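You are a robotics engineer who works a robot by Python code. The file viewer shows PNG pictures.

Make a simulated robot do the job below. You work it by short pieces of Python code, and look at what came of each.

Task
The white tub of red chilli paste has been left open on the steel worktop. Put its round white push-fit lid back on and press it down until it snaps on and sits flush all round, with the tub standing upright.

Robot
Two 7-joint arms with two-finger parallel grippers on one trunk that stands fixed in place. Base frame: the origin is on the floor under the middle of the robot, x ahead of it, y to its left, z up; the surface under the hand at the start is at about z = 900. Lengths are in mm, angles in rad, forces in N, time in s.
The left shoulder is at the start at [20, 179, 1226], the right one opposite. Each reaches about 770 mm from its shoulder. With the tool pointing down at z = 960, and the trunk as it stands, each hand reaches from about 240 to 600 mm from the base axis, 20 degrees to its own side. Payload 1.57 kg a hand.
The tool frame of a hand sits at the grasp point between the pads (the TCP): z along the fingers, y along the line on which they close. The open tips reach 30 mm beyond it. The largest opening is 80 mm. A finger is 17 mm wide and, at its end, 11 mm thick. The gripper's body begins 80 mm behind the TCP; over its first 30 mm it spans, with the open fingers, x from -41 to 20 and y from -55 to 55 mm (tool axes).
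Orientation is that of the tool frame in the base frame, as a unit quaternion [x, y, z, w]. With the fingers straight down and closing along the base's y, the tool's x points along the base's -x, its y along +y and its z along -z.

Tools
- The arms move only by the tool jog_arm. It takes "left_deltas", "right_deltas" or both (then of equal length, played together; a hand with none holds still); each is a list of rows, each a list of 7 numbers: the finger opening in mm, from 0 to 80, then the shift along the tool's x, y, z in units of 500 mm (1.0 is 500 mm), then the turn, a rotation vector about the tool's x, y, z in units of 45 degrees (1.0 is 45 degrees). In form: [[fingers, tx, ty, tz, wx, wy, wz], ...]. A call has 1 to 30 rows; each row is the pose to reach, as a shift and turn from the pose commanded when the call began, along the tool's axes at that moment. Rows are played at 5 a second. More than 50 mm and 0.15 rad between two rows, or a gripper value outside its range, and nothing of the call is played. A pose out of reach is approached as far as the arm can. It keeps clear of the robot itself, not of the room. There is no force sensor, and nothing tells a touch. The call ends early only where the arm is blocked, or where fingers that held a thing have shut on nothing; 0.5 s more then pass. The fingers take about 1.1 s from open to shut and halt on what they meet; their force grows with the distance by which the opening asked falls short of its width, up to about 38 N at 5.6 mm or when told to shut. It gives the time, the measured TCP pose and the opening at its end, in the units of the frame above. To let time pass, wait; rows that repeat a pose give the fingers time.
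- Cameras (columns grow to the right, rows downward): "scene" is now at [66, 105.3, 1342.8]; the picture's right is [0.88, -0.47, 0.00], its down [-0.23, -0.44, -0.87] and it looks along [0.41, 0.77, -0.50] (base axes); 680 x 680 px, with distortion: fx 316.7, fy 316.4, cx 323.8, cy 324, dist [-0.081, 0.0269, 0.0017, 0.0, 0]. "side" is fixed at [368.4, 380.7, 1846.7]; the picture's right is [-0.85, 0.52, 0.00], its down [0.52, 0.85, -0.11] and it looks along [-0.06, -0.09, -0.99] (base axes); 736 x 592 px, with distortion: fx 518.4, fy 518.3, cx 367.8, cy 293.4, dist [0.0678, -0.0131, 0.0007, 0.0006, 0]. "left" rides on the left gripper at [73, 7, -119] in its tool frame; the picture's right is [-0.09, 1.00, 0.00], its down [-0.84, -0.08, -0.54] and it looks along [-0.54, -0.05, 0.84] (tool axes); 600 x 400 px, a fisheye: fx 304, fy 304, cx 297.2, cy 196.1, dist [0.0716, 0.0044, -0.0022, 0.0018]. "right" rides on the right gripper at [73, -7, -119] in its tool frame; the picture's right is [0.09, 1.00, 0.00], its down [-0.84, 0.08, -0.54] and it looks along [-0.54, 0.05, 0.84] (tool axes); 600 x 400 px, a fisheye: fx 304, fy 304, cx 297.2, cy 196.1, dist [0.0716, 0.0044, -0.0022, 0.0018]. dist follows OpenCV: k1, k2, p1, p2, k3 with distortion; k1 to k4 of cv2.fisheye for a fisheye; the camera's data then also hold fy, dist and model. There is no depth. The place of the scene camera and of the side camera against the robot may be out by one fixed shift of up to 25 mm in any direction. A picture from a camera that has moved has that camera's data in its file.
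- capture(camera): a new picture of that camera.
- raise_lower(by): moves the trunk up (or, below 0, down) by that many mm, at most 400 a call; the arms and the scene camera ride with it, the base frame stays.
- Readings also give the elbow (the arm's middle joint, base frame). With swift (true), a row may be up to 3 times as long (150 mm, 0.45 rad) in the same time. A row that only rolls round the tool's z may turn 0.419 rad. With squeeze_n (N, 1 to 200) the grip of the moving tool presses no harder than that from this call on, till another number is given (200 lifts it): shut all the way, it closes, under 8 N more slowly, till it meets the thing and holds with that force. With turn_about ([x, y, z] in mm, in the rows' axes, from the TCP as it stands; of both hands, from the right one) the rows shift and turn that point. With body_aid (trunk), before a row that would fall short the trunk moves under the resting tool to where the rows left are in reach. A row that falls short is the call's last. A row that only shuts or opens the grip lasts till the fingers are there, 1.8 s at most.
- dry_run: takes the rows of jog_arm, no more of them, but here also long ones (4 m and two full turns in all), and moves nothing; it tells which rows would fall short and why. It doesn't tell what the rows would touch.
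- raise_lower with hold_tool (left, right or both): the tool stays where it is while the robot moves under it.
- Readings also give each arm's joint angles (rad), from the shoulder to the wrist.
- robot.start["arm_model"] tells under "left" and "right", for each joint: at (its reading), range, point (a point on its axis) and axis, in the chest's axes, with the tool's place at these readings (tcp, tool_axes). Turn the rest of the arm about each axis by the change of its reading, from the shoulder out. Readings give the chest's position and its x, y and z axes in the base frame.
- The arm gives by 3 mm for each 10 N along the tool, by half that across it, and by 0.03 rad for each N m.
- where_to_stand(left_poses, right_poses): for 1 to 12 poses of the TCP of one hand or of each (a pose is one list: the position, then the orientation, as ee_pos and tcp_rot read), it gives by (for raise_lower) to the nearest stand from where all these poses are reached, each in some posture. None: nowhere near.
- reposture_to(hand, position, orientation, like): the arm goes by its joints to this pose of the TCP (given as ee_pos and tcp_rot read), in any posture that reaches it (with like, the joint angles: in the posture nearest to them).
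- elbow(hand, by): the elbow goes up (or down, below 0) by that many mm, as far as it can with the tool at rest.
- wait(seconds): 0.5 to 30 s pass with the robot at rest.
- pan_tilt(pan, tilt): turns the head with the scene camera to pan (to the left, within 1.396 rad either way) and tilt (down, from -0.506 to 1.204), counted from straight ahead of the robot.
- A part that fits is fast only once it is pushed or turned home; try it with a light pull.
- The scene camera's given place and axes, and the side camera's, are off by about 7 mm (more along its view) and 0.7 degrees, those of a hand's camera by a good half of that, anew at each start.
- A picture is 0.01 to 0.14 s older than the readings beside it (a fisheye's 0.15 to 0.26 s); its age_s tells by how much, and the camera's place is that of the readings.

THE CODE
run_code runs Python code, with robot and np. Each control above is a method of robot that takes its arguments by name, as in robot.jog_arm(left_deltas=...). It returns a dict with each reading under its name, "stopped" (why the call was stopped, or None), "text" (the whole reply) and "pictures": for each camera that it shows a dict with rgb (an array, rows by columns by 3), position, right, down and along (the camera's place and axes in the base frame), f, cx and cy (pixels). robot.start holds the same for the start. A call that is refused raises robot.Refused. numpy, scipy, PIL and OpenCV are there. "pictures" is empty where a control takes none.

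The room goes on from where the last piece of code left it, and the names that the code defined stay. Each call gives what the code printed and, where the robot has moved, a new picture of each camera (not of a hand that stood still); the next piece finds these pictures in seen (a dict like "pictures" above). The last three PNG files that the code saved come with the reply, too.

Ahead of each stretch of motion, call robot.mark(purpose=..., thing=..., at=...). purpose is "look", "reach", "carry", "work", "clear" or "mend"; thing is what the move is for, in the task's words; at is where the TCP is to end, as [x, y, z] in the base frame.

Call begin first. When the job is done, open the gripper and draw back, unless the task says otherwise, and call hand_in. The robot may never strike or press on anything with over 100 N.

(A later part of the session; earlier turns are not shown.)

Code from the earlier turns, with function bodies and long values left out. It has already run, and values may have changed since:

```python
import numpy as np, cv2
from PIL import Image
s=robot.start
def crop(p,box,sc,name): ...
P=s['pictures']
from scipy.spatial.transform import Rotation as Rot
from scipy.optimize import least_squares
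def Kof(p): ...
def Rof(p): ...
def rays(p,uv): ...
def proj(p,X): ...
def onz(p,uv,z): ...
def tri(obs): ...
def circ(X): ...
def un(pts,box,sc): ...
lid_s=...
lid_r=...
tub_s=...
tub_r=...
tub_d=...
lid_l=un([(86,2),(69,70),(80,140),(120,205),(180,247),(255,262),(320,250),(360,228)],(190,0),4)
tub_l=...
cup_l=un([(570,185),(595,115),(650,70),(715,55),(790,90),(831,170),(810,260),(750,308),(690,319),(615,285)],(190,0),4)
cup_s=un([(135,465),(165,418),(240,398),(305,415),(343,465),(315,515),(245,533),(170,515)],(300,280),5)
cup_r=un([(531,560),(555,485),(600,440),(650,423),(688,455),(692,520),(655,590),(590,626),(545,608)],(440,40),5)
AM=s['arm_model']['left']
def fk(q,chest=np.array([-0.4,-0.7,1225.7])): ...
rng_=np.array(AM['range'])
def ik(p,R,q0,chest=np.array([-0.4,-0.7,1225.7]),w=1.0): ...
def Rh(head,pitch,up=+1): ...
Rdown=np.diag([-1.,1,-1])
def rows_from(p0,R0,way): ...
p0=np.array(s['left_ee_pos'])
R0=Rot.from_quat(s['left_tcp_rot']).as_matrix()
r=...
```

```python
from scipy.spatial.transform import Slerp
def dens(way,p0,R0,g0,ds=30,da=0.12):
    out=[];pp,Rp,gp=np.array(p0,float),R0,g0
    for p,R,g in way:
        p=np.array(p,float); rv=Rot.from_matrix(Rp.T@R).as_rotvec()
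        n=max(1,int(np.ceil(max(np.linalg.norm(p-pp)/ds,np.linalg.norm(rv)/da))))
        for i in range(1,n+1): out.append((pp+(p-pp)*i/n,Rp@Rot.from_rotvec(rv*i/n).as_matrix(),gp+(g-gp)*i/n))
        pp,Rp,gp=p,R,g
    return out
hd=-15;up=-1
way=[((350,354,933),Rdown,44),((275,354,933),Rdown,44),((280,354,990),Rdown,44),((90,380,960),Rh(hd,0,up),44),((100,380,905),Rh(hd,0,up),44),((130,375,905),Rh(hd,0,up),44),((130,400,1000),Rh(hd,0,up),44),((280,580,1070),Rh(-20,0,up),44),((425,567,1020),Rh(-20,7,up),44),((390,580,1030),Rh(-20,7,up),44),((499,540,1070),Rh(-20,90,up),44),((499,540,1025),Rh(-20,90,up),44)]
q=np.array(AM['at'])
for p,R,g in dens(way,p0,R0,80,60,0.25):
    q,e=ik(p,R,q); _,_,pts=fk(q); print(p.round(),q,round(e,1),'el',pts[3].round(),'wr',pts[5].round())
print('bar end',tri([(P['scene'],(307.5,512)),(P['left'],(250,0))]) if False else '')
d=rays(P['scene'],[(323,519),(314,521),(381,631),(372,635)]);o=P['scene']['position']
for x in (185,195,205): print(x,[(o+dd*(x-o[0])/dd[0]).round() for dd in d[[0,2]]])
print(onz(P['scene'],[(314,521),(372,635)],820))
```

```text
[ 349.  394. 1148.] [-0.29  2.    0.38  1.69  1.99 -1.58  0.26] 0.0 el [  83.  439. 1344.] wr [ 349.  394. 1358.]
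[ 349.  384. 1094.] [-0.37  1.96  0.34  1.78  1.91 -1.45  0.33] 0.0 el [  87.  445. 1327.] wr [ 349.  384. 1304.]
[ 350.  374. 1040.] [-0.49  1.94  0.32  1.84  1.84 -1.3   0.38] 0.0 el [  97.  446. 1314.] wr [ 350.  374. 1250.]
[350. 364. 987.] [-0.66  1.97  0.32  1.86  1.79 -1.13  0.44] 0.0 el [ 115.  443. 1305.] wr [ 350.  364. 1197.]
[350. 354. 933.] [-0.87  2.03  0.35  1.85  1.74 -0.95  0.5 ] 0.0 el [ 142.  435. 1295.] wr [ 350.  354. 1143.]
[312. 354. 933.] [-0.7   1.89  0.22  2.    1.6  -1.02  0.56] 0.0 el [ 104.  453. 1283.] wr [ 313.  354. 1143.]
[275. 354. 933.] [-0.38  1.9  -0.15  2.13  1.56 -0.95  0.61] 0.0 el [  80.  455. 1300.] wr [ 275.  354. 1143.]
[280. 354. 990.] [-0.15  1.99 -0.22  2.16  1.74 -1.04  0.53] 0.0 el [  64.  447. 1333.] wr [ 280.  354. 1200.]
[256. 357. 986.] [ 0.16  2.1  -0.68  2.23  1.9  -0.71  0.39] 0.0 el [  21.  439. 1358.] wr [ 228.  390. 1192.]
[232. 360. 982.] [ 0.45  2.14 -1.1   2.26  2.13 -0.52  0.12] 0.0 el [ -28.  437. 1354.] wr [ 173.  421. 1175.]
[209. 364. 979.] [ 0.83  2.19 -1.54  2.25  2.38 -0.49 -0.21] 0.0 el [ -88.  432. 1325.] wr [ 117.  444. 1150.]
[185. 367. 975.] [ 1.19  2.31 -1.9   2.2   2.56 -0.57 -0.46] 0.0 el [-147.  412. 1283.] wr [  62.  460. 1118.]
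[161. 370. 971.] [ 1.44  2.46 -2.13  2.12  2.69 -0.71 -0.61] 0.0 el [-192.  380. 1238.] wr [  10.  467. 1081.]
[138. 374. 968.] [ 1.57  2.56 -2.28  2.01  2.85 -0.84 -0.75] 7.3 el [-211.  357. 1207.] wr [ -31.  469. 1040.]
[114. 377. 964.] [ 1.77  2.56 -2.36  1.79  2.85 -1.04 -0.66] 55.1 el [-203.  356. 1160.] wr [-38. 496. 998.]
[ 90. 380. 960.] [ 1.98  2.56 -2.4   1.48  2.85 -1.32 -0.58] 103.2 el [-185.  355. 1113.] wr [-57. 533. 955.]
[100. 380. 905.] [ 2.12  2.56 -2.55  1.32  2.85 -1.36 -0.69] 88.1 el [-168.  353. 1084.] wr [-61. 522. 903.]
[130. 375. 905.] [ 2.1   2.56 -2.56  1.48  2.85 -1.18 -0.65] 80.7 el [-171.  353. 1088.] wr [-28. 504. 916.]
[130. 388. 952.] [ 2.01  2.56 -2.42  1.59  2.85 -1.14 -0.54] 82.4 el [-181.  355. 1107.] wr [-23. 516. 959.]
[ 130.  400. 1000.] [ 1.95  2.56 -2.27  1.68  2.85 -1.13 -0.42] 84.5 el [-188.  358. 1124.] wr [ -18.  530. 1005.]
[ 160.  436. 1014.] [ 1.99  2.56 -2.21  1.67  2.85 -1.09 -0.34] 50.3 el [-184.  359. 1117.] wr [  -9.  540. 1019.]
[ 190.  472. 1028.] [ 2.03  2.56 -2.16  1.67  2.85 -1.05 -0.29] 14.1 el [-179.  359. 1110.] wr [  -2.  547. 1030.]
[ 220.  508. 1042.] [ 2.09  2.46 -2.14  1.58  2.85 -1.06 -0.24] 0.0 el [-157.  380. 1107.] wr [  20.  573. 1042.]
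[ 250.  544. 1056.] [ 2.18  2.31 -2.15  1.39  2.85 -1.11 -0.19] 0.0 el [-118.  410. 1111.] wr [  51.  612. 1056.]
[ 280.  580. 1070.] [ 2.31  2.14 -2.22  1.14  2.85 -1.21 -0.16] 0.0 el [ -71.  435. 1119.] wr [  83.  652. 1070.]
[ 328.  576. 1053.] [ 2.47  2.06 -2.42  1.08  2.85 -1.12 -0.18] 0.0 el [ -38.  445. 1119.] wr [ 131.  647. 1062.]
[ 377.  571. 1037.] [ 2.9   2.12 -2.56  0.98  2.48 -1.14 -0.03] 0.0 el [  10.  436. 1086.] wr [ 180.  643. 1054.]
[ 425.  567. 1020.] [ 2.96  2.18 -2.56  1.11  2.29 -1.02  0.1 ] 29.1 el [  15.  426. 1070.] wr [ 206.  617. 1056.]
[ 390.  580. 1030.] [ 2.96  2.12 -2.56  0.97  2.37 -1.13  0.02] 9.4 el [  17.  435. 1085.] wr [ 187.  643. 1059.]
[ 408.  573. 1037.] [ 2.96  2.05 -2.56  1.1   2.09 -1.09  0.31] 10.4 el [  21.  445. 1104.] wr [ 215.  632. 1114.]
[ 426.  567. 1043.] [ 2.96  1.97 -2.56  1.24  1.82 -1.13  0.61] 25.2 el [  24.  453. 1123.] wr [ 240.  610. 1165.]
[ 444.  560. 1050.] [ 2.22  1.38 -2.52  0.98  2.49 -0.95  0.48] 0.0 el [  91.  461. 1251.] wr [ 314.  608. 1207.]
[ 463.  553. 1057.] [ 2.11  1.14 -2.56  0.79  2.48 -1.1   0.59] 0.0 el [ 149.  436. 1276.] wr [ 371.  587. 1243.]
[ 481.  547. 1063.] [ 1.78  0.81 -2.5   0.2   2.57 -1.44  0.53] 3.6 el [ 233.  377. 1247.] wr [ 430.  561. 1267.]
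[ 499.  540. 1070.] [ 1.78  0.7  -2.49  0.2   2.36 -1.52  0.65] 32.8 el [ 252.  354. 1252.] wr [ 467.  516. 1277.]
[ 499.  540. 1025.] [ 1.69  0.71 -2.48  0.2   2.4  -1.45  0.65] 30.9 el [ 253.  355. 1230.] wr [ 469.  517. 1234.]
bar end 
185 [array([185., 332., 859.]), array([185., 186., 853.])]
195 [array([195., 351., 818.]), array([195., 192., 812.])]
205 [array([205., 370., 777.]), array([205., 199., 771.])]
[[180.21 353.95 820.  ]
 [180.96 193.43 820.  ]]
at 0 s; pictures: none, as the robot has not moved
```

```python
rs=np.random.RandomState(0)
mid=rng_.mean(1);half=(rng_[:,1]-rng_[:,0])/2
def sols(p,R,n=25,chest=np.array([-0.4,-0.7,1225.7])):
    out=[]
    for i in range(n):
        q0=mid+half*rs.uniform(-.9,.9,7)
        def f(q):
            t,T,_=fk(q,chest); return np.r_[t-p,300*Rot.from_matrix(T@R.T).as_rotvec(),2*((q-mid)/half)**3]
        r=least_squares(f,q0,bounds=(rng_[:,0],rng_[:,1]),max_nfev=150)
        if np.linalg.norm(r.fun[:6])<1 and not any(np.abs(r.x-o).max()<.4 for o in out): out.append(r.x)
    return out
for nm,p,R in [('push',(275,354,933),Rdown),('g-1',(130,375,905),Rh(-15,0,-1)),('g+1',(130,375,905),Rh(-15,0,1)),('g0-1',(130,354,905),Rh(0,0,-1)),('pl-20',(425,567,1020),Rh(-20,7,-1)),('pl50',(448,479,1020),Rh(50,7,-1)),('press',(490,533,1030),Rh(37,62,-1))]:
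    print(nm)
    for q in sols(np.array(p,float),R):
        _,_,pts=fk(q); print('  ',q,'el',pts[3].round(),'wr',pts[5].round())
```

```text
push
   [ 1.03 -0.4   1.34  2.13  2.    1.83  1.52] el [ 261.   90. 1087.] wr [ 275.  354. 1143.]
   [ 0.17  1.6  -0.5   2.13  1.42 -1.28  0.58] el [  45.  470. 1225.] wr [ 275.  354. 1143.]
   [ 2.   -0.14  2.3   2.13  1.51  0.8   1.34] el [ 293.  159. 1329.] wr [ 275.  354. 1143.]
   [-0.33  1.81 -0.13  2.13 -1.63  1.05 -2.54] el [  68.  462. 1278.] wr [ 275.  354. 1143.]
   [ 1.03 -0.4   1.34  2.13 -1.14 -1.83 -1.62] el [ 261.   90. 1087.] wr [ 275.  354. 1143.]
   [ 1.97 -0.16  2.28  2.13 -1.62 -0.83 -1.81] el [ 294.  153. 1323.] wr [ 275.  354. 1143.]
   [-0.41  1.47  0.16  2.13  1.36 -1.41  0.55] el [  35.  469. 1192.] wr [ 275.  354. 1143.]
g-1
   [-0.64 -0.08  1.17  1.67  2.15 -1.49 -0.21] el [-146.  182.  984.] wr [-73. 429. 905.]
   [-0.43  1.44 -1.4   1.67  1.23  1.75  1.28] el [  -3.  464. 1164.] wr [-73. 429. 905.]
   [-0.99  0.17  0.76  1.67 -0.51  1.17  2.59] el [-206.  246. 1052.] wr [-73. 429. 905.]
   [-0.42  1.44 -1.42  1.67 -1.91 -1.75 -1.87] el [  -3.  464. 1164.] wr [-73. 429. 905.]
   [2.44 1.71 2.05 1.67 1.2  1.71 1.29] el [ -14.  463. 1167.] wr [-73. 429. 905.]
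g+1
   [-0.43  1.44 -1.4   1.67  1.23  1.75 -1.87] el [  -4.  464. 1164.] wr [-73. 429. 905.]
   [ 2.43  1.71  2.05  1.67  1.2   1.71 -1.85] el [ -14.  463. 1167.] wr [-73. 429. 905.]
   [-0.76 -0.02  1.03  1.67 -0.86  1.38 -0.3 ] el [-170.  197. 1004.] wr [-73. 429. 905.]
   [-0.81  0.02  0.97  1.67  2.35 -1.32  2.79] el [-181.  207. 1014.] wr [-73. 429. 905.]
   [-0.41  1.44 -1.43  1.67 -1.91 -1.76  1.27] el [  -3.  464. 1164.] wr [-73. 429. 905.]
   [ 2.45  1.71  2.04  1.67 -1.94 -1.71  1.29] el [ -13.  463. 1166.] wr [-73. 429. 905.]
g0-1
   [-0.77 -0.28  1.03  1.87  2.25 -1.17 -0.33] el [-169.  121. 1009.] wr [-80. 354. 905.]
   [-0.53  1.36 -1.31  1.87  1.39  1.78  1.06] el [ -18.  458. 1147.] wr [-80. 354. 905.]
   [ 2.41  1.8   2.07  1.87 -1.78 -1.73 -2.07] el [ -30.  457. 1150.] wr [-80. 354. 905.]
   [2.4  1.8  2.08 1.87 1.36 1.73 1.07] el [ -31.  457. 1150.] wr [-80. 354. 905.]
   [-0.52  1.36 -1.32  1.87 -1.75 -1.79 -2.08] el [ -17.  458. 1147.] wr [-80. 354. 905.]
   [-0.23 -0.4   1.65  1.87  1.82 -1.67 -0.08] el [-46.  91. 954.] wr [-80. 354. 905.]
pl-20
   [ 0.97  1.42 -1.71  0.82 -2.48 -1.11 -0.59] el [  76.  462. 1182.] wr [ 229.  638. 1046.]
   [ 0.71  1.42 -1.37  0.82  0.55  1.09  2.59] el [  71.  462. 1176.] wr [ 229.  638. 1046.]
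   [1.48 0.87 2.48 0.82 2.26 1.73 2.48] el [ 192.  412. 1188.] wr [ 229.  638. 1046.]
   [ 0.29  0.83  0.75  0.82  1.76 -1.36  0.09] el [  91.  406. 1056.] wr [ 229.  638. 1046.]
pl50
   [ 0.05  0.34  0.23  1.9   2.47  0.93 -0.67] el [ 62. 282. 956.] wr [ 314.  319. 1046.]
   [-1.14  2.27  0.19  1.9   0.16 -1.53 -2.08] el [ 206.  398. 1280.] wr [ 314.  319. 1046.]
   [ 1.68 -0.24  2.38  1.9   0.67 -0.96 -0.89] el [ 308.  129. 1238.] wr [ 314.  319. 1046.]
   [ 0.14  0.09  0.43  1.9  -0.66 -0.75  2.16] el [ 87. 215. 943.] wr [ 314.  319. 1046.]
   [ 1.08  1.29 -1.63  1.9  -0.22 -1.51 -2.69] el [ 114.  450. 1173.] wr [ 314.  319. 1046.]
press
   [ 1.15  1.19 -0.99  1.23  1.07 -1.3   2.22] el [ 145.  440. 1187.] wr [ 411.  474. 1215.]
   [ 1.45  0.06  1.44  1.23 -1.12 -1.27  0.91] el [ 307.  225. 1195.] wr [ 411.  474. 1215.]
   [ 1.46  1.23 -1.45  1.23 -1.92  1.19 -0.87] el [ 143.  444. 1216.] wr [ 411.  474. 1215.]
   [ 1.58  0.06  1.63  1.23  1.85  1.14 -2.29] el [ 309.  224. 1228.] wr [ 411.  474. 1215.]
at 0 s; pictures: none, as the robot has not moved
```

```python
from scipy.interpolate import PchipInterpolator, CubicSpline
cmd={'p':np.array([349.0,404.2,1201.0]),'R':R0.copy(),'g':80.}
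log=[{'r':s,'pics':dict(P)}]
def path(way,ds=35,da=0.13,nmin=2,ease=0.25,start=None):
    st=start or cmd
    W=[(st['p'],st['R'],st['g'])]+[(np.array(p,float),R,g) for p,R,g in way]
    cost=[0]
    for a,b in zip(W[:-1],W[1:]):
        cost.append(cost[-1]+max(np.linalg.norm(b[0]-a[0])/ds,Rot.from_matrix(a[1].T@b[1]).magnitude()/da,1e-3))
    Y=np.array([np.r_[p,Rot.from_matrix(W[0][1].T@R).as_rotvec(),g] for p,R,g in W])
    f=PchipInterpolator(cost,Y)
    u=np.linspace(0,cost[-1],600);Z=f(u);RR=Rot.from_rotvec(Z[:,3:6])
    st_=np.maximum(np.linalg.norm(np.diff(Z[:,:3],axis=0),axis=1)/ds,(RR[:-1].inv()*RR[1:]).magnitude()/da)+1e-9
    L=np.r_[0,np.cumsum(st_)]
    n=nmin
    while True:
        v=np.array([min(1,(i+1)/3,(n-i)/3) for i in range(n)])
        if v.sum()>=L[-1]: break
        n+=1
    sv=np.cumsum(v)/v.sum()*L[-1]; Z=f(np.interp(sv,L,u))
    return [(z[:3],W[0][1]@Rot.from_rotvec(z[3:6]).as_matrix(),float(np.clip(z[6],0,80))) for z in Z]
def play(pts,**kw):
    r=robot.jog_arm(left_deltas=rows_from(cmd['p'],cmd['R'],pts),**kw)
    cmd['p'],cmd['R'],cmd['g']=np.array(pts[-1][0],float),pts[-1][1],pts[-1][2]
    Rm=Rot.from_quat(r['left_tcp_rot']).as_matrix()
    print(len(pts),'rows; stopped',r['stopped'],'t',r['time'],'pos',r['left_ee_pos'],'err',np.array(r['left_ee_pos'])-cmd['p'],'roterr mrad',1000*Rot.from_matrix(Rm@cmd['R'].T).as_rotvec(),'gap',r['left_finger_gap'],'q',r['left_joint angles'],'el',r['left_elbow'],'chest',r['chest position'])
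    if r['stopped']: print(r['text'])
    global last; last=r
    return r
def snap(cams=('scene','left','side','right'),n=4):
    d={}
    for c in cams:
        ps=[robot.capture(camera=c)['pictures'][c] for i in range(n)]
        p=dict(ps[-1]); p['rgb']=np.mean([q['rgb'] for q in ps],0).round().astype(np.uint8); d[c]=p
    log.append({'r':last,'pics':d,'cmd':dict(cmd)}); return d
last=s
P0=snap()
pts=path([((347,354,975),Rdown,40)])
print(robot.dry_run(left_deltas=rows_from(cmd['p'],cmd['R'],pts))['text'])
robot.mark(purpose='reach',thing='round white push-fit lid',at=[346,354,934])
play(pts)
P1=snap()
crop(P1['left'],(0,0,600,400),2,'a.png')
crop(P1['scene'],(320,340,480,520),6,'b.png')
crop(P1['right'],(440,40,600,220),6,'c.png')
```

```text
every row is in reach
9 rows; stopped None t 2.5 pos [347.3, 354.1, 975.6] err [0.3 0.1 0.6] roterr mrad [-0. -6.  2.] gap 39.5 q [-0.684, 1.988, 0.311, 1.899, 1.765, -1.08, 0.487] el [120.3, 440.9, 1306.2] chest [-0.2, -0.8, 1225.7]
at 3 s; pictures: scene, left, side, a.png, b.png, c.png
```

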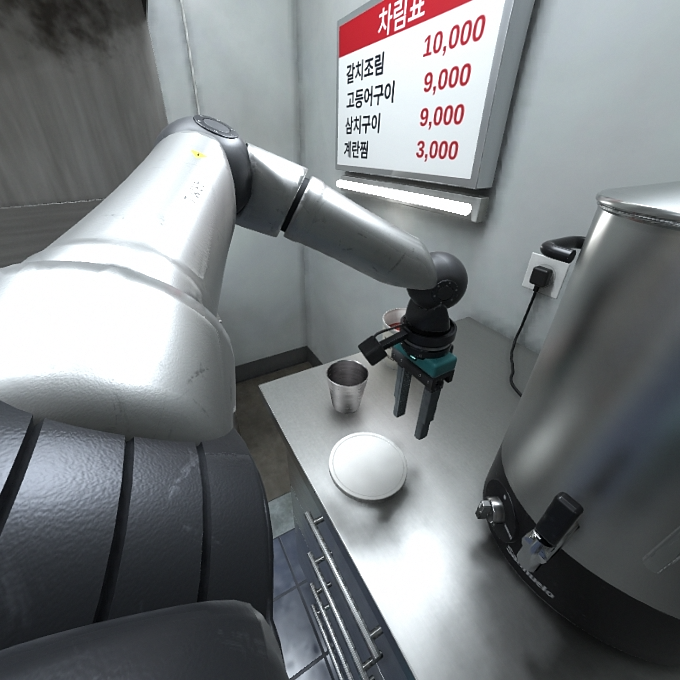

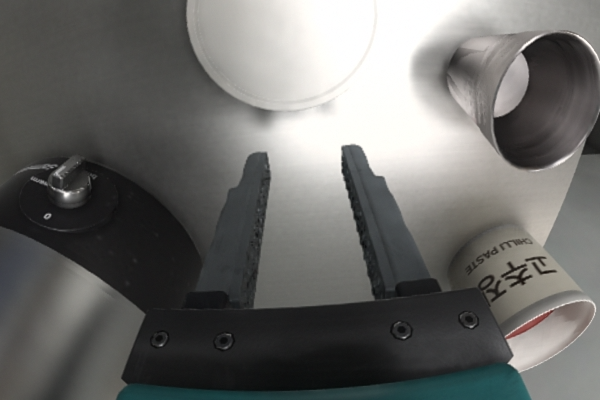

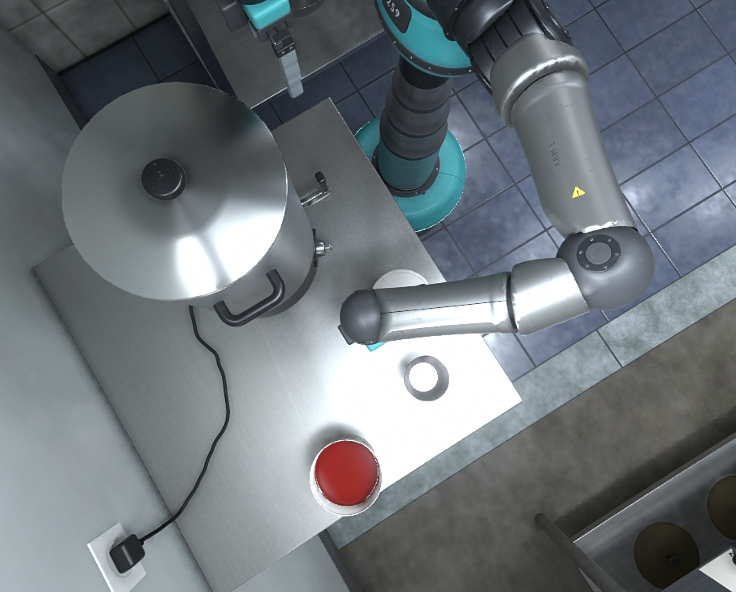

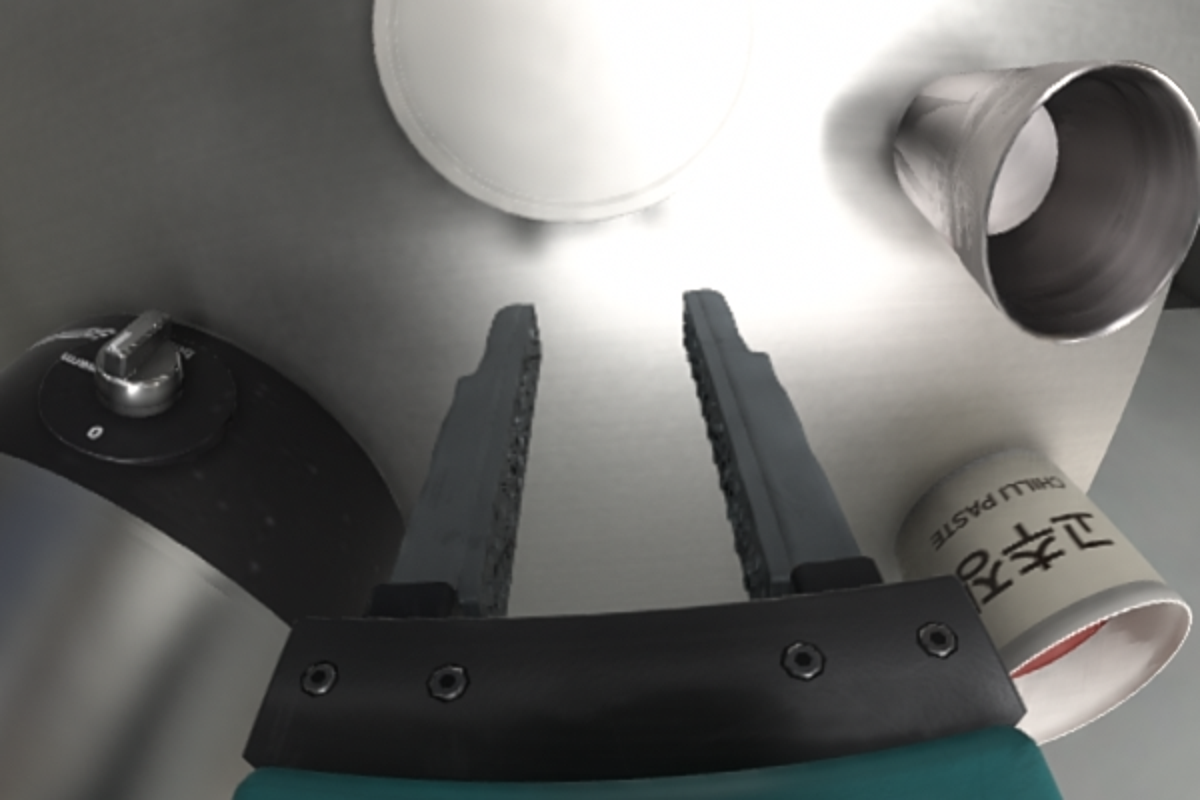

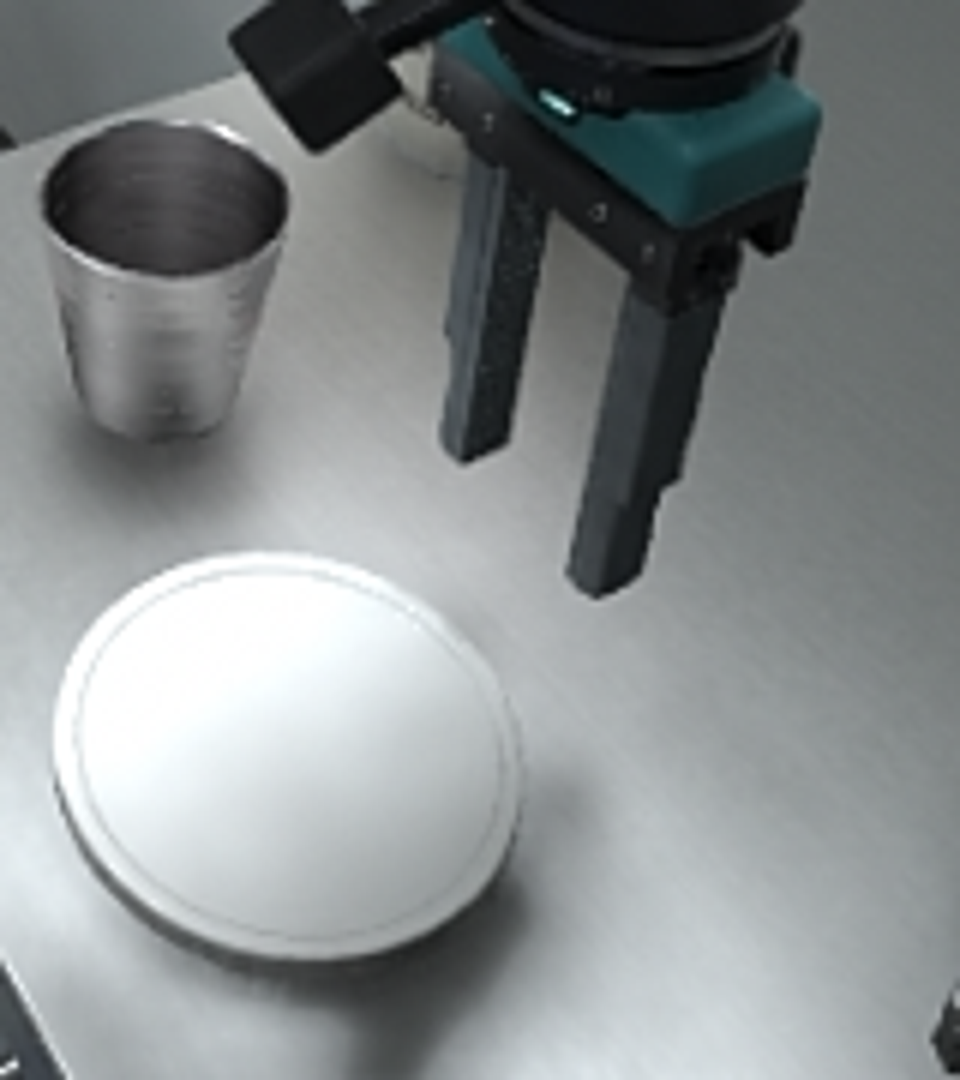

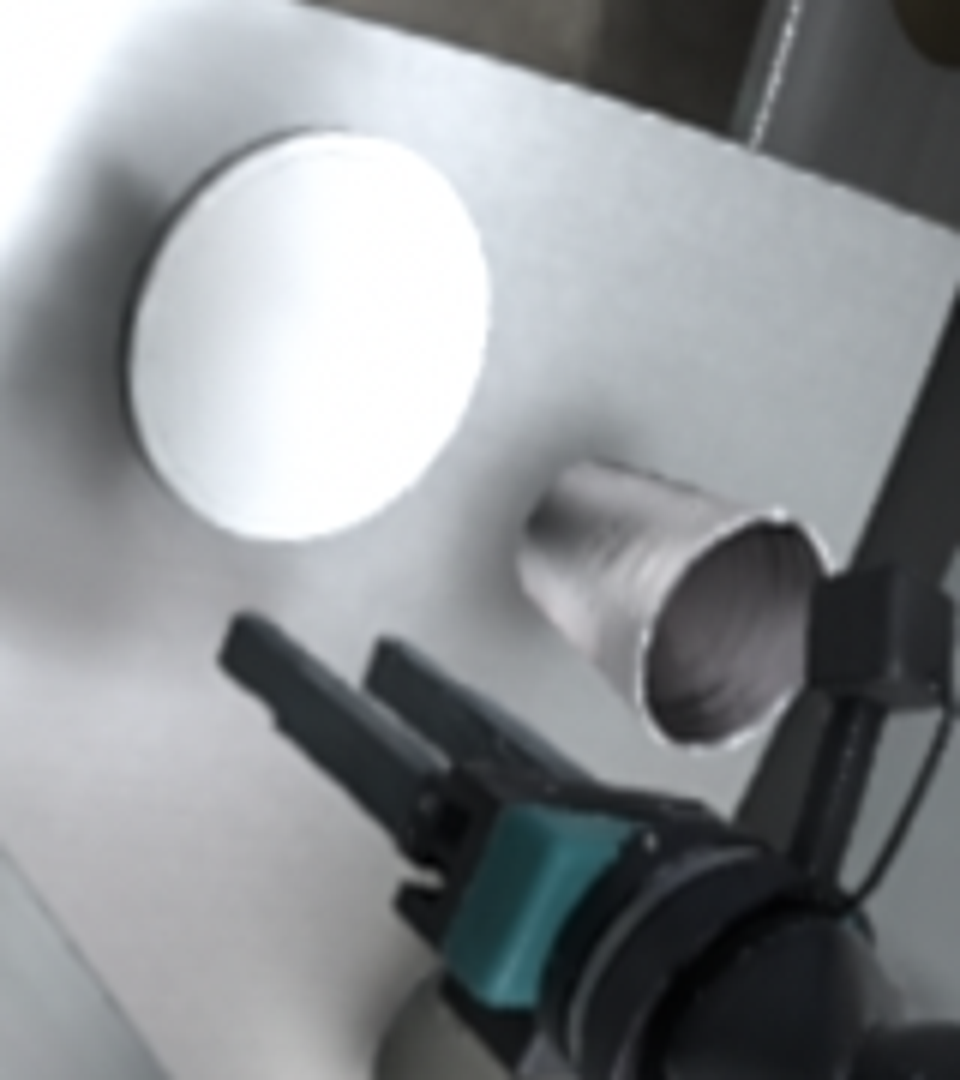

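```python
def zoom(p,box,sc,name,gamma=1.0,curves=(),pts=()):
    a=p['rgb'][box[1]:box[3],box[0]:box[2]].astype(np.float32)/255
    a=cv2.resize(a,None,fx=sc,fy=sc,interpolation=cv2.INTER_CUBIC).clip(0,1)**gamma
    a=np.ascontiguousarray((a*255).astype(np.uint8))
    cols=[(255,0,0),(0,200,0),(0,90,255),(255,160,0),(255,0,255),(0,220,220)]
    for i,c in enumerate(curves):
        for u in (np.asarray(c)-box[:2]+0.5)*sc-0.5:
            if np.all(np.abs(u)<1e4): cv2.circle(a,(int(round(u[0])),int(round(u[1]))),1,cols[i%6],-1)
    for u in pts:
        u=(np.asarray(u)-box[:2]+0.5)*sc-0.5; cv2.circle(a,(int(round(u[0])),int(round(u[1]))),3,(255,255,0),-1)
    Image.fromarray(a).save(name)
def toolpose(r): return np.array(r['left_ee_pos']),Rot.from_quat(r['left_tcp_rot']).as_matrix()
def tipc(r,g=None):
    p,R=toolpose(r); g=r['left_finger_gap'] if g is None else g
    L=[(x,sg*(g/2+t),30) for sg in(-1,1) for t in (0,11) for x in (8.5,-8.5)]
    return p+np.array(L)@R.T
zoom(P1['left'],(220,130,390,210),8,'a.png',0.6,pts=proj(P1['left'],tipc(last)))
zoom(P0['left'],(180,125,440,215),5,'b.png',0.6,pts=proj(P0['left'],tipc(s)))
zoom(P1['left'],(430,200,600,390),6,'c.png',0.8)
```

```text
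at 3 s; pictures: a.png, b.png, c.png
```

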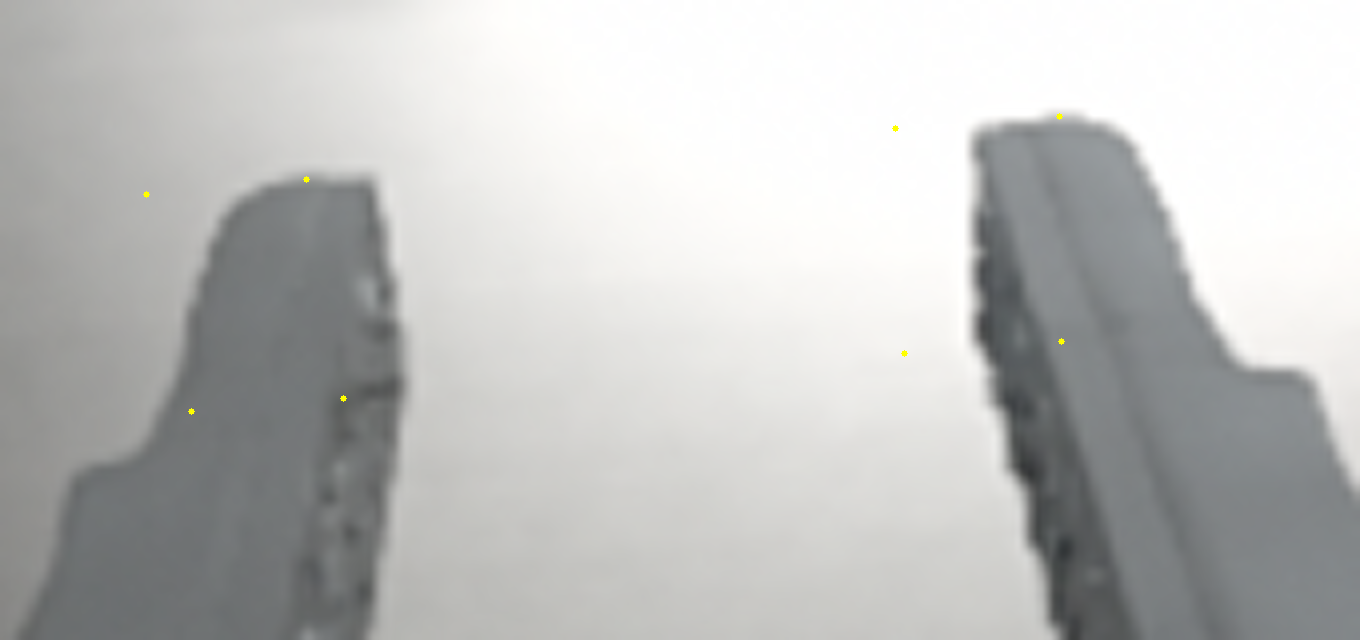

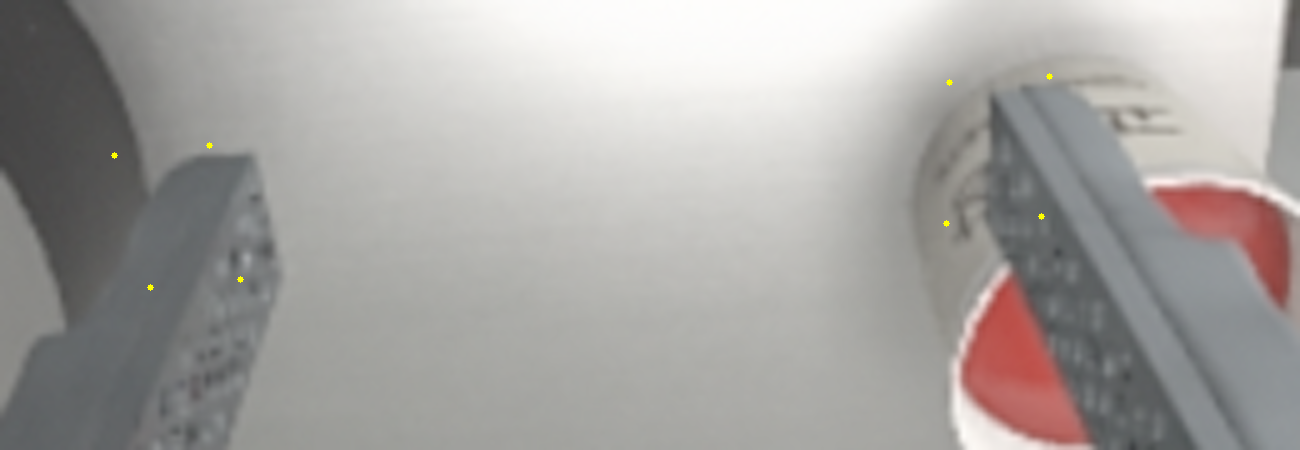

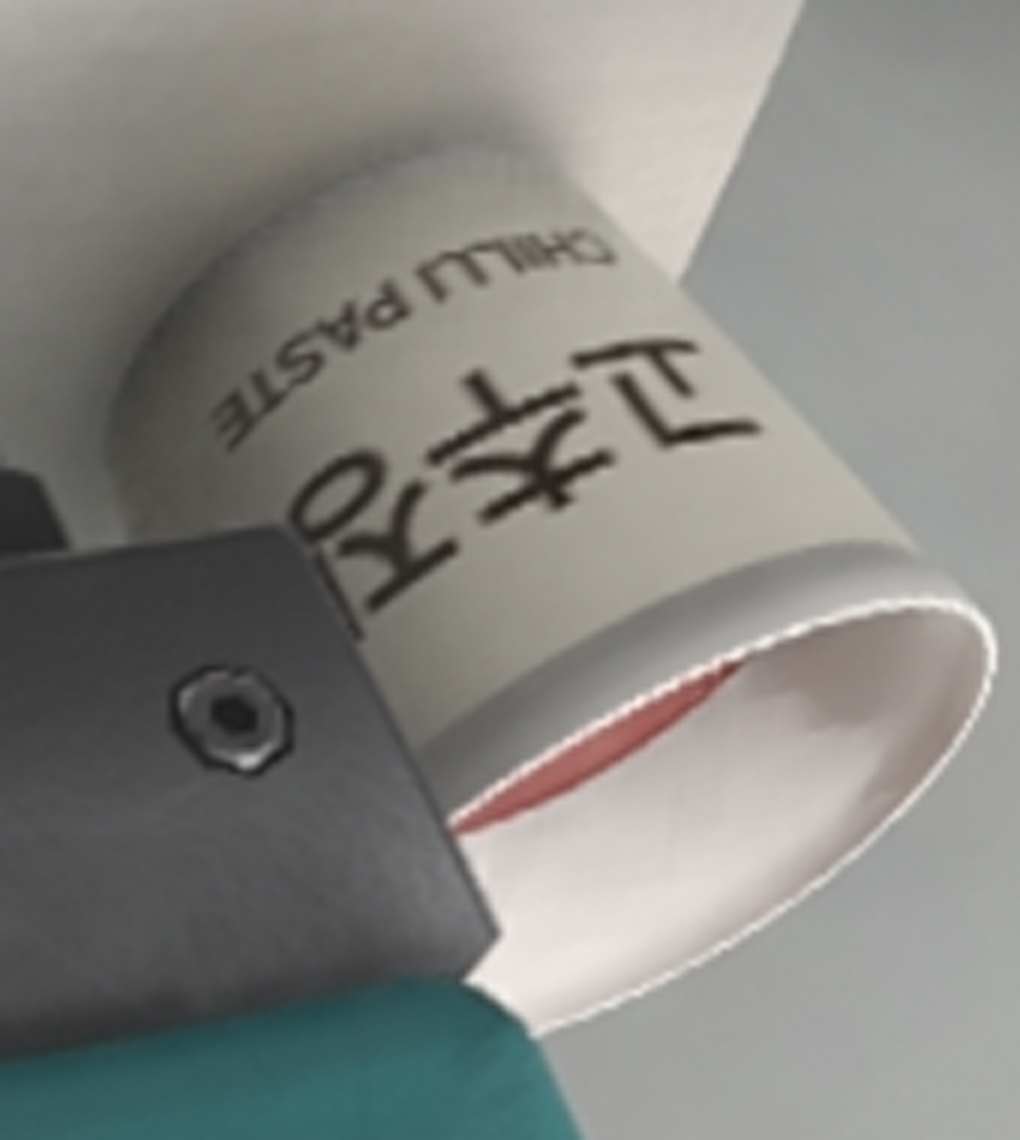

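```python
from scipy.ndimage import map_coordinates, gaussian_filter1d
def ring(c,r,a,n=(0,0,1)):
    n=np.array(n,float);n/=np.linalg.norm(n);e1=np.cross([0,1,0],n);e1/=np.linalg.norm(e1);e2=np.cross(n,e1)
    a=np.asarray(a,float); return np.array(c)+r*(np.outer(np.cos(a),e1)+np.outer(np.sin(a),e2))
def refine(p,uv,mode='edge',w=1.5):
    uv=np.array(uv,float); e=cv2.fitEllipse((uv*100).astype(np.float32)); c=np.array(e[0])/100; ab=np.array(e[1])/200; th=np.radians(e[2])
    Q=np.array([[np.cos(th),-np.sin(th)],[np.sin(th),np.cos(th)]]); g=p['rgb'].astype(float).mean(2); out=[]
    for u in uv:
        n=Q@((Q.T@(u-c))/ab**2); n/=np.linalg.norm(n); t=np.array([-n[1],n[0]]); ss=np.arange(-w-2,w+2.01,0.1)
        prof=np.mean([map_coordinates(g,(u+k*t+np.outer(ss,n))[:,::-1].T,order=3,mode='nearest') for k in (-1.5,-.75,0,.75,1.5)],0)
        sc=np.abs(gaussian_filter1d(prof,4,order=1)) if mode=='edge' else -gaussian_filter1d(prof,5,order=2)
        sc[np.abs(ss)>w]=-1e9; out.append(u+n*ss[sc.argmax()])
    return np.array(out)
C=[] # (circle name, cam, pic, uv)
C+=[('lid','left',P0['left'],refine(P0['left'],lid_l)),
    ('lid','left',P1['left'],refine(P1['left'],un([(374,8),(375,55),(388,105),(415,150),(455,188),(505,212),(560,221),(610,217),(660,199),(748,62),(752,20)],(0,0),2))),
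    ('lid','scene',P0['scene'],refine(P0['scene'],lid_s)),
    ('lid','right',P1['right'],refine(P1['right'],un([(133,370),(150,280),(205,192),(280,140),(350,131),(430,155),(480,235),(491,310),(468,405),(395,503),(290,541),(205,517),(150,452)],(440,40),6))),
    ('lid','side',P0['side'],refine(P0['side'],un([(359,235),(375,180),(410,140),(450,121),(490,116),(540,127),(580,155)],(280,240),4)))]
C+=[('tub','left',P0['left'],refine(P0['left'],tub_l)),
    ('tub','left',P1['left'],un([(460,812),(550,748),(650,692),(750,641),(850,607),(920,597),(970,610),(996,660),(980,725),(915,810),(820,888),(700,964),(560,1028)],(430,200),6)),
    ('tub','scene',P0['scene'],refine(P0['scene'],tub_s,w=.8)),('tub','right',P0['right'],refine(P0['right'],tub_r,w=.8)),('tub','side',P0['side'],tub_d)]
C+=[('cup','left',P0['left'],cup_l),('cup','scene',P0['scene'],cup_s),('cup','right',P0['right'],cup_r),
    ('cup','left',P1['left'],un([(983,250),(990,190),(1020,128),(1060,85),(1120,61),(1170,82),(1196,130),(1180,255),(1130,318),(1070,343),(1010,315)],(0,0),2)),
    ('cup','side',P1['side'],refine(P1['side'],[(404,378),(410,362),(426,355.5),(442,362),(449,378),(442,394),(426,401),(410,394)]))]
K=[] # known 3D pts
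def addk(cam,p,r,loc,uv,sig=0.7):
    t,R=toolpose(r); K.append((cam,p,t+np.array(loc,float)@R.T,np.array(uv,float),sig))
r1=last
addk('left',P1['left'],r1,[(8.3,-20,30),(8.3,20,30),(-8.3,-20,30),(-8.3,20,30)],un([(374,177),(975,130),(405,385),(978,338)],(220,130),8))
addk('left',P0['left'],s,[(8.3,-40,30),(8.3,40,30),(-8.3,-40,30),(-8.3,40,30)],un([(254,154),(991,91),(282,280),(987,222)],(180,125),5))
addk('scene',P1['scene'],r1,[(8.5,20,30),(-8.5,20,30),(8.5,-20,30),(8.5,-30.5,30),(-8.5,-30.5,30)],un([(463,464),(509,441),(567,574),(597,601),(641,576)],(320,340),6))
addk('scene',P0['scene'],s,[(8.5,40,30),(-8.5,40,30),(8.5,-40,30),(8.5,-50.5,30),(-8.5,-50.5,30)],un([(258,836),(296,829),(423,920),(446,932),(486,924)],(320,60),4))
addk('right',P1['right'],r1,[(8.5,-30.5,30),(-8.5,-30.5,30),(8.5,20,30),(-8.5,20,30)],un([(236,612),(218,660),(381,636),(363,685)],(440,40),6))
# worktop edges: ('x'|'y', cam, pic, uv)
E=[('y','left',P0['left'],un([(1018,10),(1008,230),(993,470),(978,610)],(190,0),4)),('y','left',P1['left'],un([(800,5),(745,140),(688,265)],(430,200),6)),
   ('y','scene',P0['scene'],un([(5,459),(200,397),(400,331)],(300,280),5)),('x','scene',P0['scene'],un([(118,78),(262,348),(410,625),(590,955)],(220,360),3)),
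   ('x','right',P1['right'],un([(330,9),(650,117),(950,230)],(440,40),6)),('y','right',P0['right'],un([(795,250),(720,445),(590,735)],(440,40),5)),
   ('x','side',P0['side'],un([(389,292),(560,560),(750,860)],(200,0),3)),('y','side',P0['side'],un([(795,755),(600,882),(420,998),(130,1188)],(280,240),4))]
cams=['scene','side','left','right']
def corr(p,d):
    q=dict(p);R=Rof(p); q['position']=p['position']+R@d[:3]; R2=R@Rot.from_rotvec(d[3:6]).as_matrix(); q['right'],q['down'],q['along']=R2.T; return q
AA=np.linspace(0,2*np.pi,241)
def cdist(curve,uv):
    a=curve[:-1];b=curve[1:];t=b-a;L=np.linalg.norm(t,axis=1)+1e-9;t=t/L[:,None]
    d=uv[:,None]-a[None];sp=np.clip((d*t).sum(2),0,L);e=d-sp[...,None]*t;n=np.linalg.norm(e,axis=2);i=n.argmin(1);k=np.arange(len(uv))
    return n[k,i]*np.sign(t[i,0]*d[k,i,1]-t[i,1]*d[k,i,0])
circ0={'lid':[271,354,908,58.7],'tub':[499,540,1000,56.5],'cup':[311,484,972,37]}
def bundle(verbose=True):
    names=list(circ0)
    def unpack(x): return {c:x[6*i:6*i+6]*[1,1,1,.01,.01,.01] for i,c in enumerate(cams)},{n:x[24+4*i:28+4*i] for i,n in enumerate(names)},x[-3:]
    def f(x,rep=False):
        D,Cc,ed=unpack(x);res=[]
        for n,c,p,uv in C:
            e=cdist(proj(corr(p,D[c]),ring(Cc[n][:3],Cc[n][3],AA)),uv); res.append(e/0.8)
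            if rep: print(n,c,round(e.mean(),2),round(e.std(),2))
        for c,p,X,uv,sg in K:
            e=proj(corr(p,D[c]),X)-uv; res.append(e.ravel()/sg)
            if rep: print('K',c,e.mean(0),e.std(0))
        for ax,c,p,uv in E:
            tt=np.linspace(0,1,60); X=np.c_[ed[0]+0*tt,-100+750*tt,ed[2]+0*tt] if ax=='x' else np.c_[150+700*tt,ed[1]+0*tt,ed[2]+0*tt]
            e=cdist(proj(corr(p,D[c]),X),uv); res.append(e/0.8)
            if rep: print('E',ax,c,e)
        for c in cams:
            sp,sa=(10,.012) if c in('scene','side') else (3,.006)
            res.append(np.r_[D[c][:3]/sp,D[c][3:]/sa])
        return np.concatenate(res)
    x0=np.r_[np.zeros(24),np.concatenate([circ0[n] for n in names]),182,606,900]
    r=least_squares(f,x0,loss='soft_l1',diff_step=None); f(r.x,verbose)
    sd=np.sqrt(np.diag(np.linalg.inv(r.jac.T@r.jac)))
    D,Cc,ed=unpack(r.x)
    for c in cams: print(c,D[c][:3],np.degrees(D[c][3:]))
    print(Cc,ed); print('sd',sd[24:])
    return D,Cc,ed
D,Cc,ed=bundle()
ps=corr(P0['scene'],D['scene'])
c=Cc['lid']
zoom(P0['scene'],(320,420,420,515),10,'a.png',1.5,curves=[proj(ps,ring(c[:3],c[3],AA[::2])),proj(ps,ring(c[:3]-[0,0,8],c[3],AA[::2]))])
```

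```text
lid left 0.13 0.23
lid left -1.62 3.1
lid scene 0.46 0.48
lid right 0.22 0.28
lid side 0.02 0.14
tub left -0.13 0.66
tub left 0.35 0.46
tub scene -0.03 0.45
tub right 0.38 0.5
tub side -0.29 0.26
cup left 0.15 0.4
cup scene 0.08 0.31
cup right 0.53 0.32
cup left -0.33 0.78
cup side -0.03 0.4
K left [-0.19  0.84] [0.58 0.48]
K left [-0.14 -0.94] [0.49 0.5 ]
K scene [-0.34 -0.21] [0.53 0.33]
K scene [ 0.04 -0.19] [0.29 0.27]
K right [0.15 0.13] [0.21 0.64]
E y left [ 0.87  1.08 -0.15 -0.5 ]
E y left [ 0.16 -0.04  0.05]
E y scene [0.18 0.47 0.4 ]
E x scene [-0.09  0.09 -0.59  0.53]
E x right [0.12 0.65 0.  ]
E y right [-0.17 -0.47 -1.24]
E x side [-0.1  -0.58 -0.26]
E y side [ 0.13 -0.35 -0.29 -0.37]
scene [-0.39  7.56 16.54] [-0.78 -0.11 -0.03]
side [ 6.73  4.5  13.76] [-0.22 -0.04  0.31]
left [-5.15  1.14 -1.32] [0.33 0.1  0.14]
right [ 0.28  0.97 -2.16] [-0.04 -0.59  0.09]
{'lid': array([270.4 , 349.37, 905.13,  58.55]), 'tub': array([499.56, 538.25, 998.12,  56.22]), 'cup': array([311.  , 479.99, 971.58,  36.67])} [181.84 609.56 894.48]
sd [0.46 0.43 0.98 0.34 0.9  0.82 0.79 0.3  0.53 0.63 0.87 0.22 0.78 1.25
 1.33]
at 3 s; pictures: a.png
```

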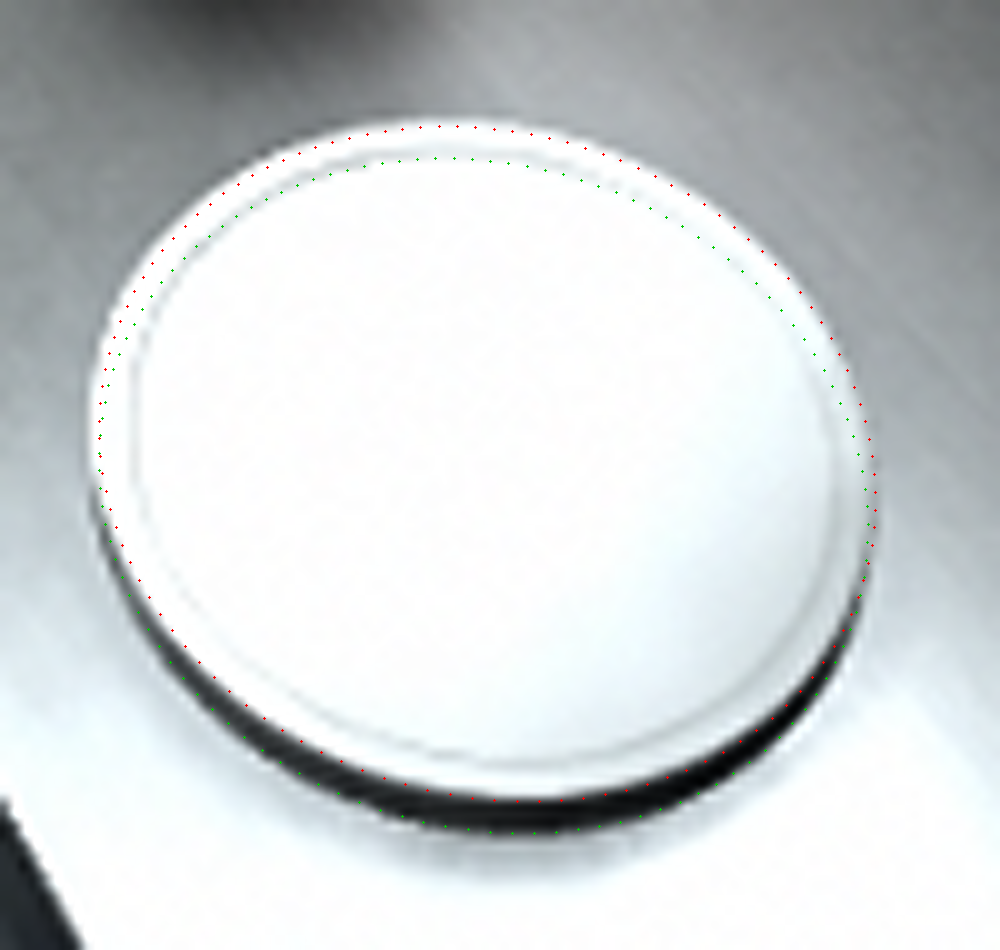

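```python
for r,p in ((s,P['left']),(s,P0['left']),(r1,P1['left']),(r1,seen['left'])):
    t,R=toolpose(r); print(R.T@(p['position']-t),(R.T@Rof(p)).T.round(4).tolist(), p['position'])
rr=robot.capture(camera='left'); print(rr['text'])
zoom(P1['left'],(170,0,400,130),5,'a.png',4)
```

```text
[  72.88    7.78 -118.68] [[-0.0921, 0.9958, 0.0025], [-0.8364, -0.076, -0.5428], [-0.5403, -0.0521, 0.84]] [ 275.9  411.7 1319.9]
[  72.88    7.78 -118.68] [[-0.0921, 0.9958, 0.0025], [-0.8364, -0.076, -0.5428], [-0.5403, -0.0521, 0.84]] [ 275.9  411.7 1319.9]
[  73.37    7.75 -118.74] [[-0.0929, 0.9956, 0.0013], [-0.8384, -0.0775, -0.5394], [-0.5371, -0.0511, 0.842]] [ 273.2  361.7 1093.9]
[  73.37    7.75 -118.74] [[-0.0929, 0.9956, 0.0013], [-0.8384, -0.0775, -0.5394], [-0.5371, -0.0511, 0.842]] [ 273.2  361.7 1093.9]
taken
at 3 s; pictures: a.png
```

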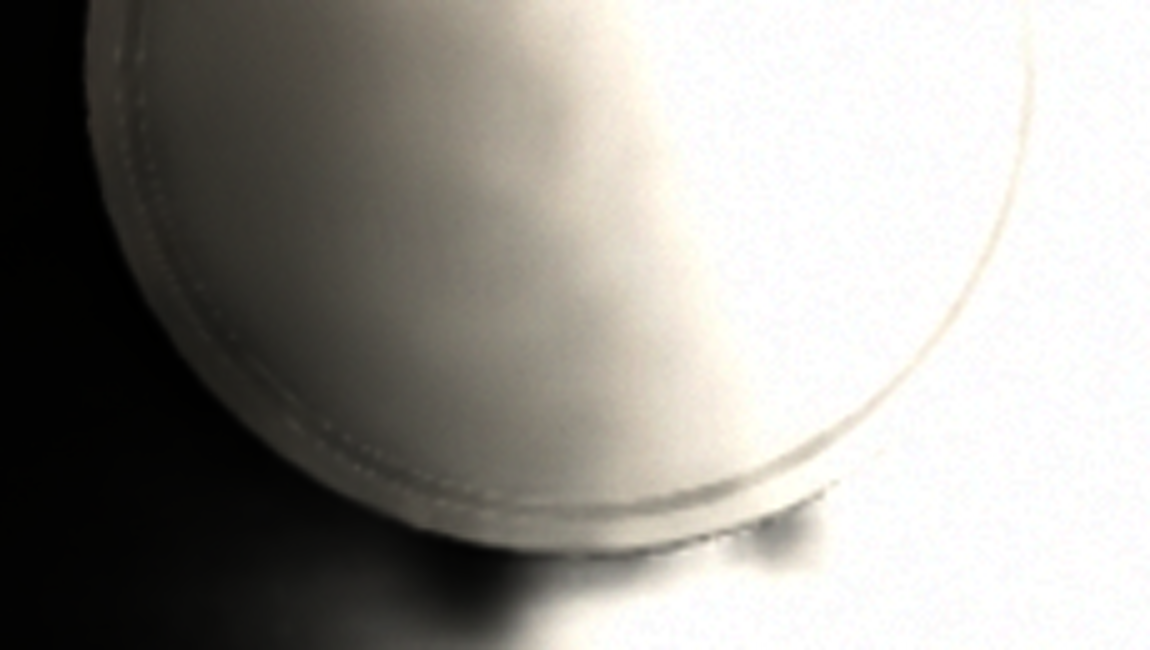

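```python
C[1]=C[1][:3]+(C[1][3][:-2],)
D,Cc,ed=bundle(False)
zt=930.5
hd=-15
for up in (-1,):
  for via in ([((235,360,990),Rdown,40)],):
    st={'p':np.array([274,349.5,zt]),'R':Rdown,'g':40}
    Rg=Rh(hd,0,up); sl=Slerp([0,1],Rot.from_matrix([Rdown,Rg]))
    sw=[((279,350,965),sl(0.02).as_matrix(),40),((200,375,985),sl(.45).as_matrix(),38),((110,385,945),sl(.85).as_matrix(),36),((95,380,901),Rg,34)]
    pts=path(sw,start=st); print(len(pts))
    way=[((345,349.5,zt),Rdown,40),((274,349.5,zt),Rdown,40)]+pts+[((135,369,901),Rg,34),((135,385,960),Rg,34),((200,540,1050),Rh(-18,3,up),34),((400,575,1060),Rh(-20,8,up),34),((425,567,1020),Rh(-20,9,up),34)]
    print(robot.dry_run(left_deltas=rows_from(cmd['p'],cmd['R'],way))['text'])
```

```text
scene [-0.45  7.47 16.42] [-0.78 -0.11  0.  ]
side [ 6.19  4.85 13.15] [-0.19 -0.01  0.3 ]
left [-5.36  1.09 -0.99] [0.32 0.16 0.11]
right [ 0.33  1.18 -2.54] [ 0.01 -0.61  0.12]
{'lid': array([270.25, 349.96, 905.1 ,  59.01]), 'tub': array([499.68, 538.48, 997.91,  56.27]), 'cup': array([311.06, 480.06, 971.27,  36.71])} [181.65 609.77 894.37]
sd [0.45 0.42 0.96 0.33 0.89 0.82 0.76 0.3  0.52 0.62 0.84 0.21 0.78 1.26
 1.32]
18
left hand would fall short: row 16, 17, 18, 19, 20, 21, 22, 23, 24, 25 (row 16: joint 2, 5 at its end (1 is at the shoulder); short by 17.0 mm and 0.122 rad; another posture of the arm reaches the last pose; with body_aid the robot looks for a place from which the rows are in reach)
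at 3 s; pictures: scene, side
```

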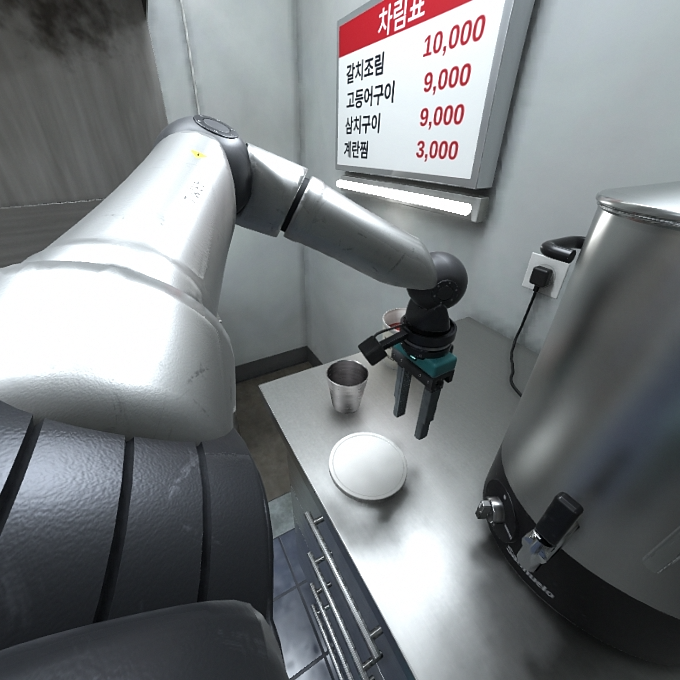

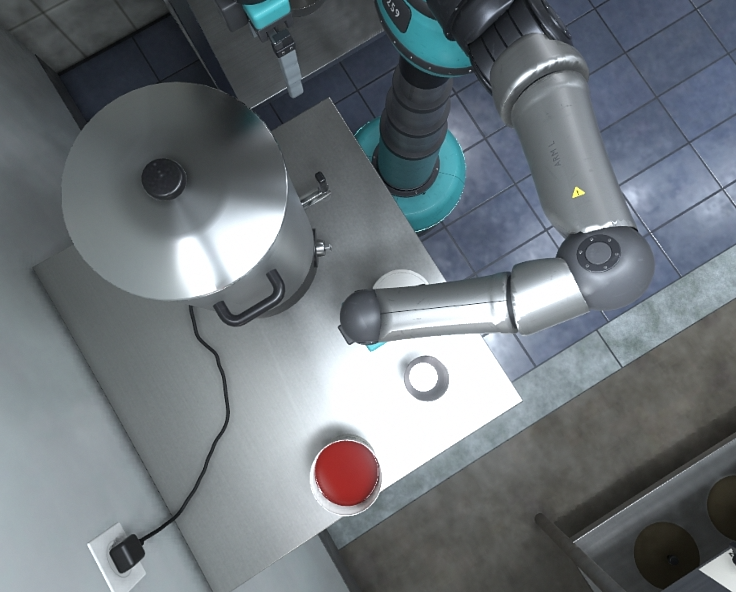

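```python
zt=930.3
play(path([((343,350,zt),Rdown,40)],ds=22))
if last['left_ee_pos'][2]<zt+1.6 and not last['stopped']:
    robot.mark(purpose='work',thing='round white push-fit lid',at=[274,350,zt])
    play(path([((274,350,zt),Rdown,40)],ds=10))
P2=snap()
zoom(P2['scene'],(270,380,450,540),6,'a.png')
```

```text
5 rows; stopped None t 3.9 pos [342.9, 350.3, 929.9] err [-0.1  0.3 -0.4] roterr mrad [-0. -6.  2.] gap 39.5 q [-0.843, 2.023, 0.316, 1.888, 1.707, -0.937, 0.536] el [141.4, 437.4, 1297.7] chest [-0.4, -0.7, 1225.7]
9 rows; stopped None t 6.0 pos [274.8, 349.7, 930.5] err [ 0.8 -0.3  0.2] roterr mrad [-2. -6.  4.] gap 39.5 q [-0.332, 1.705, -0.089, 2.145, 1.442, -1.141, 0.621] el [57.7, 467.4, 1255.2] chest [0.7, -0.2, 1227.9]
at 6 s; pictures: scene, left, side, a.png
```

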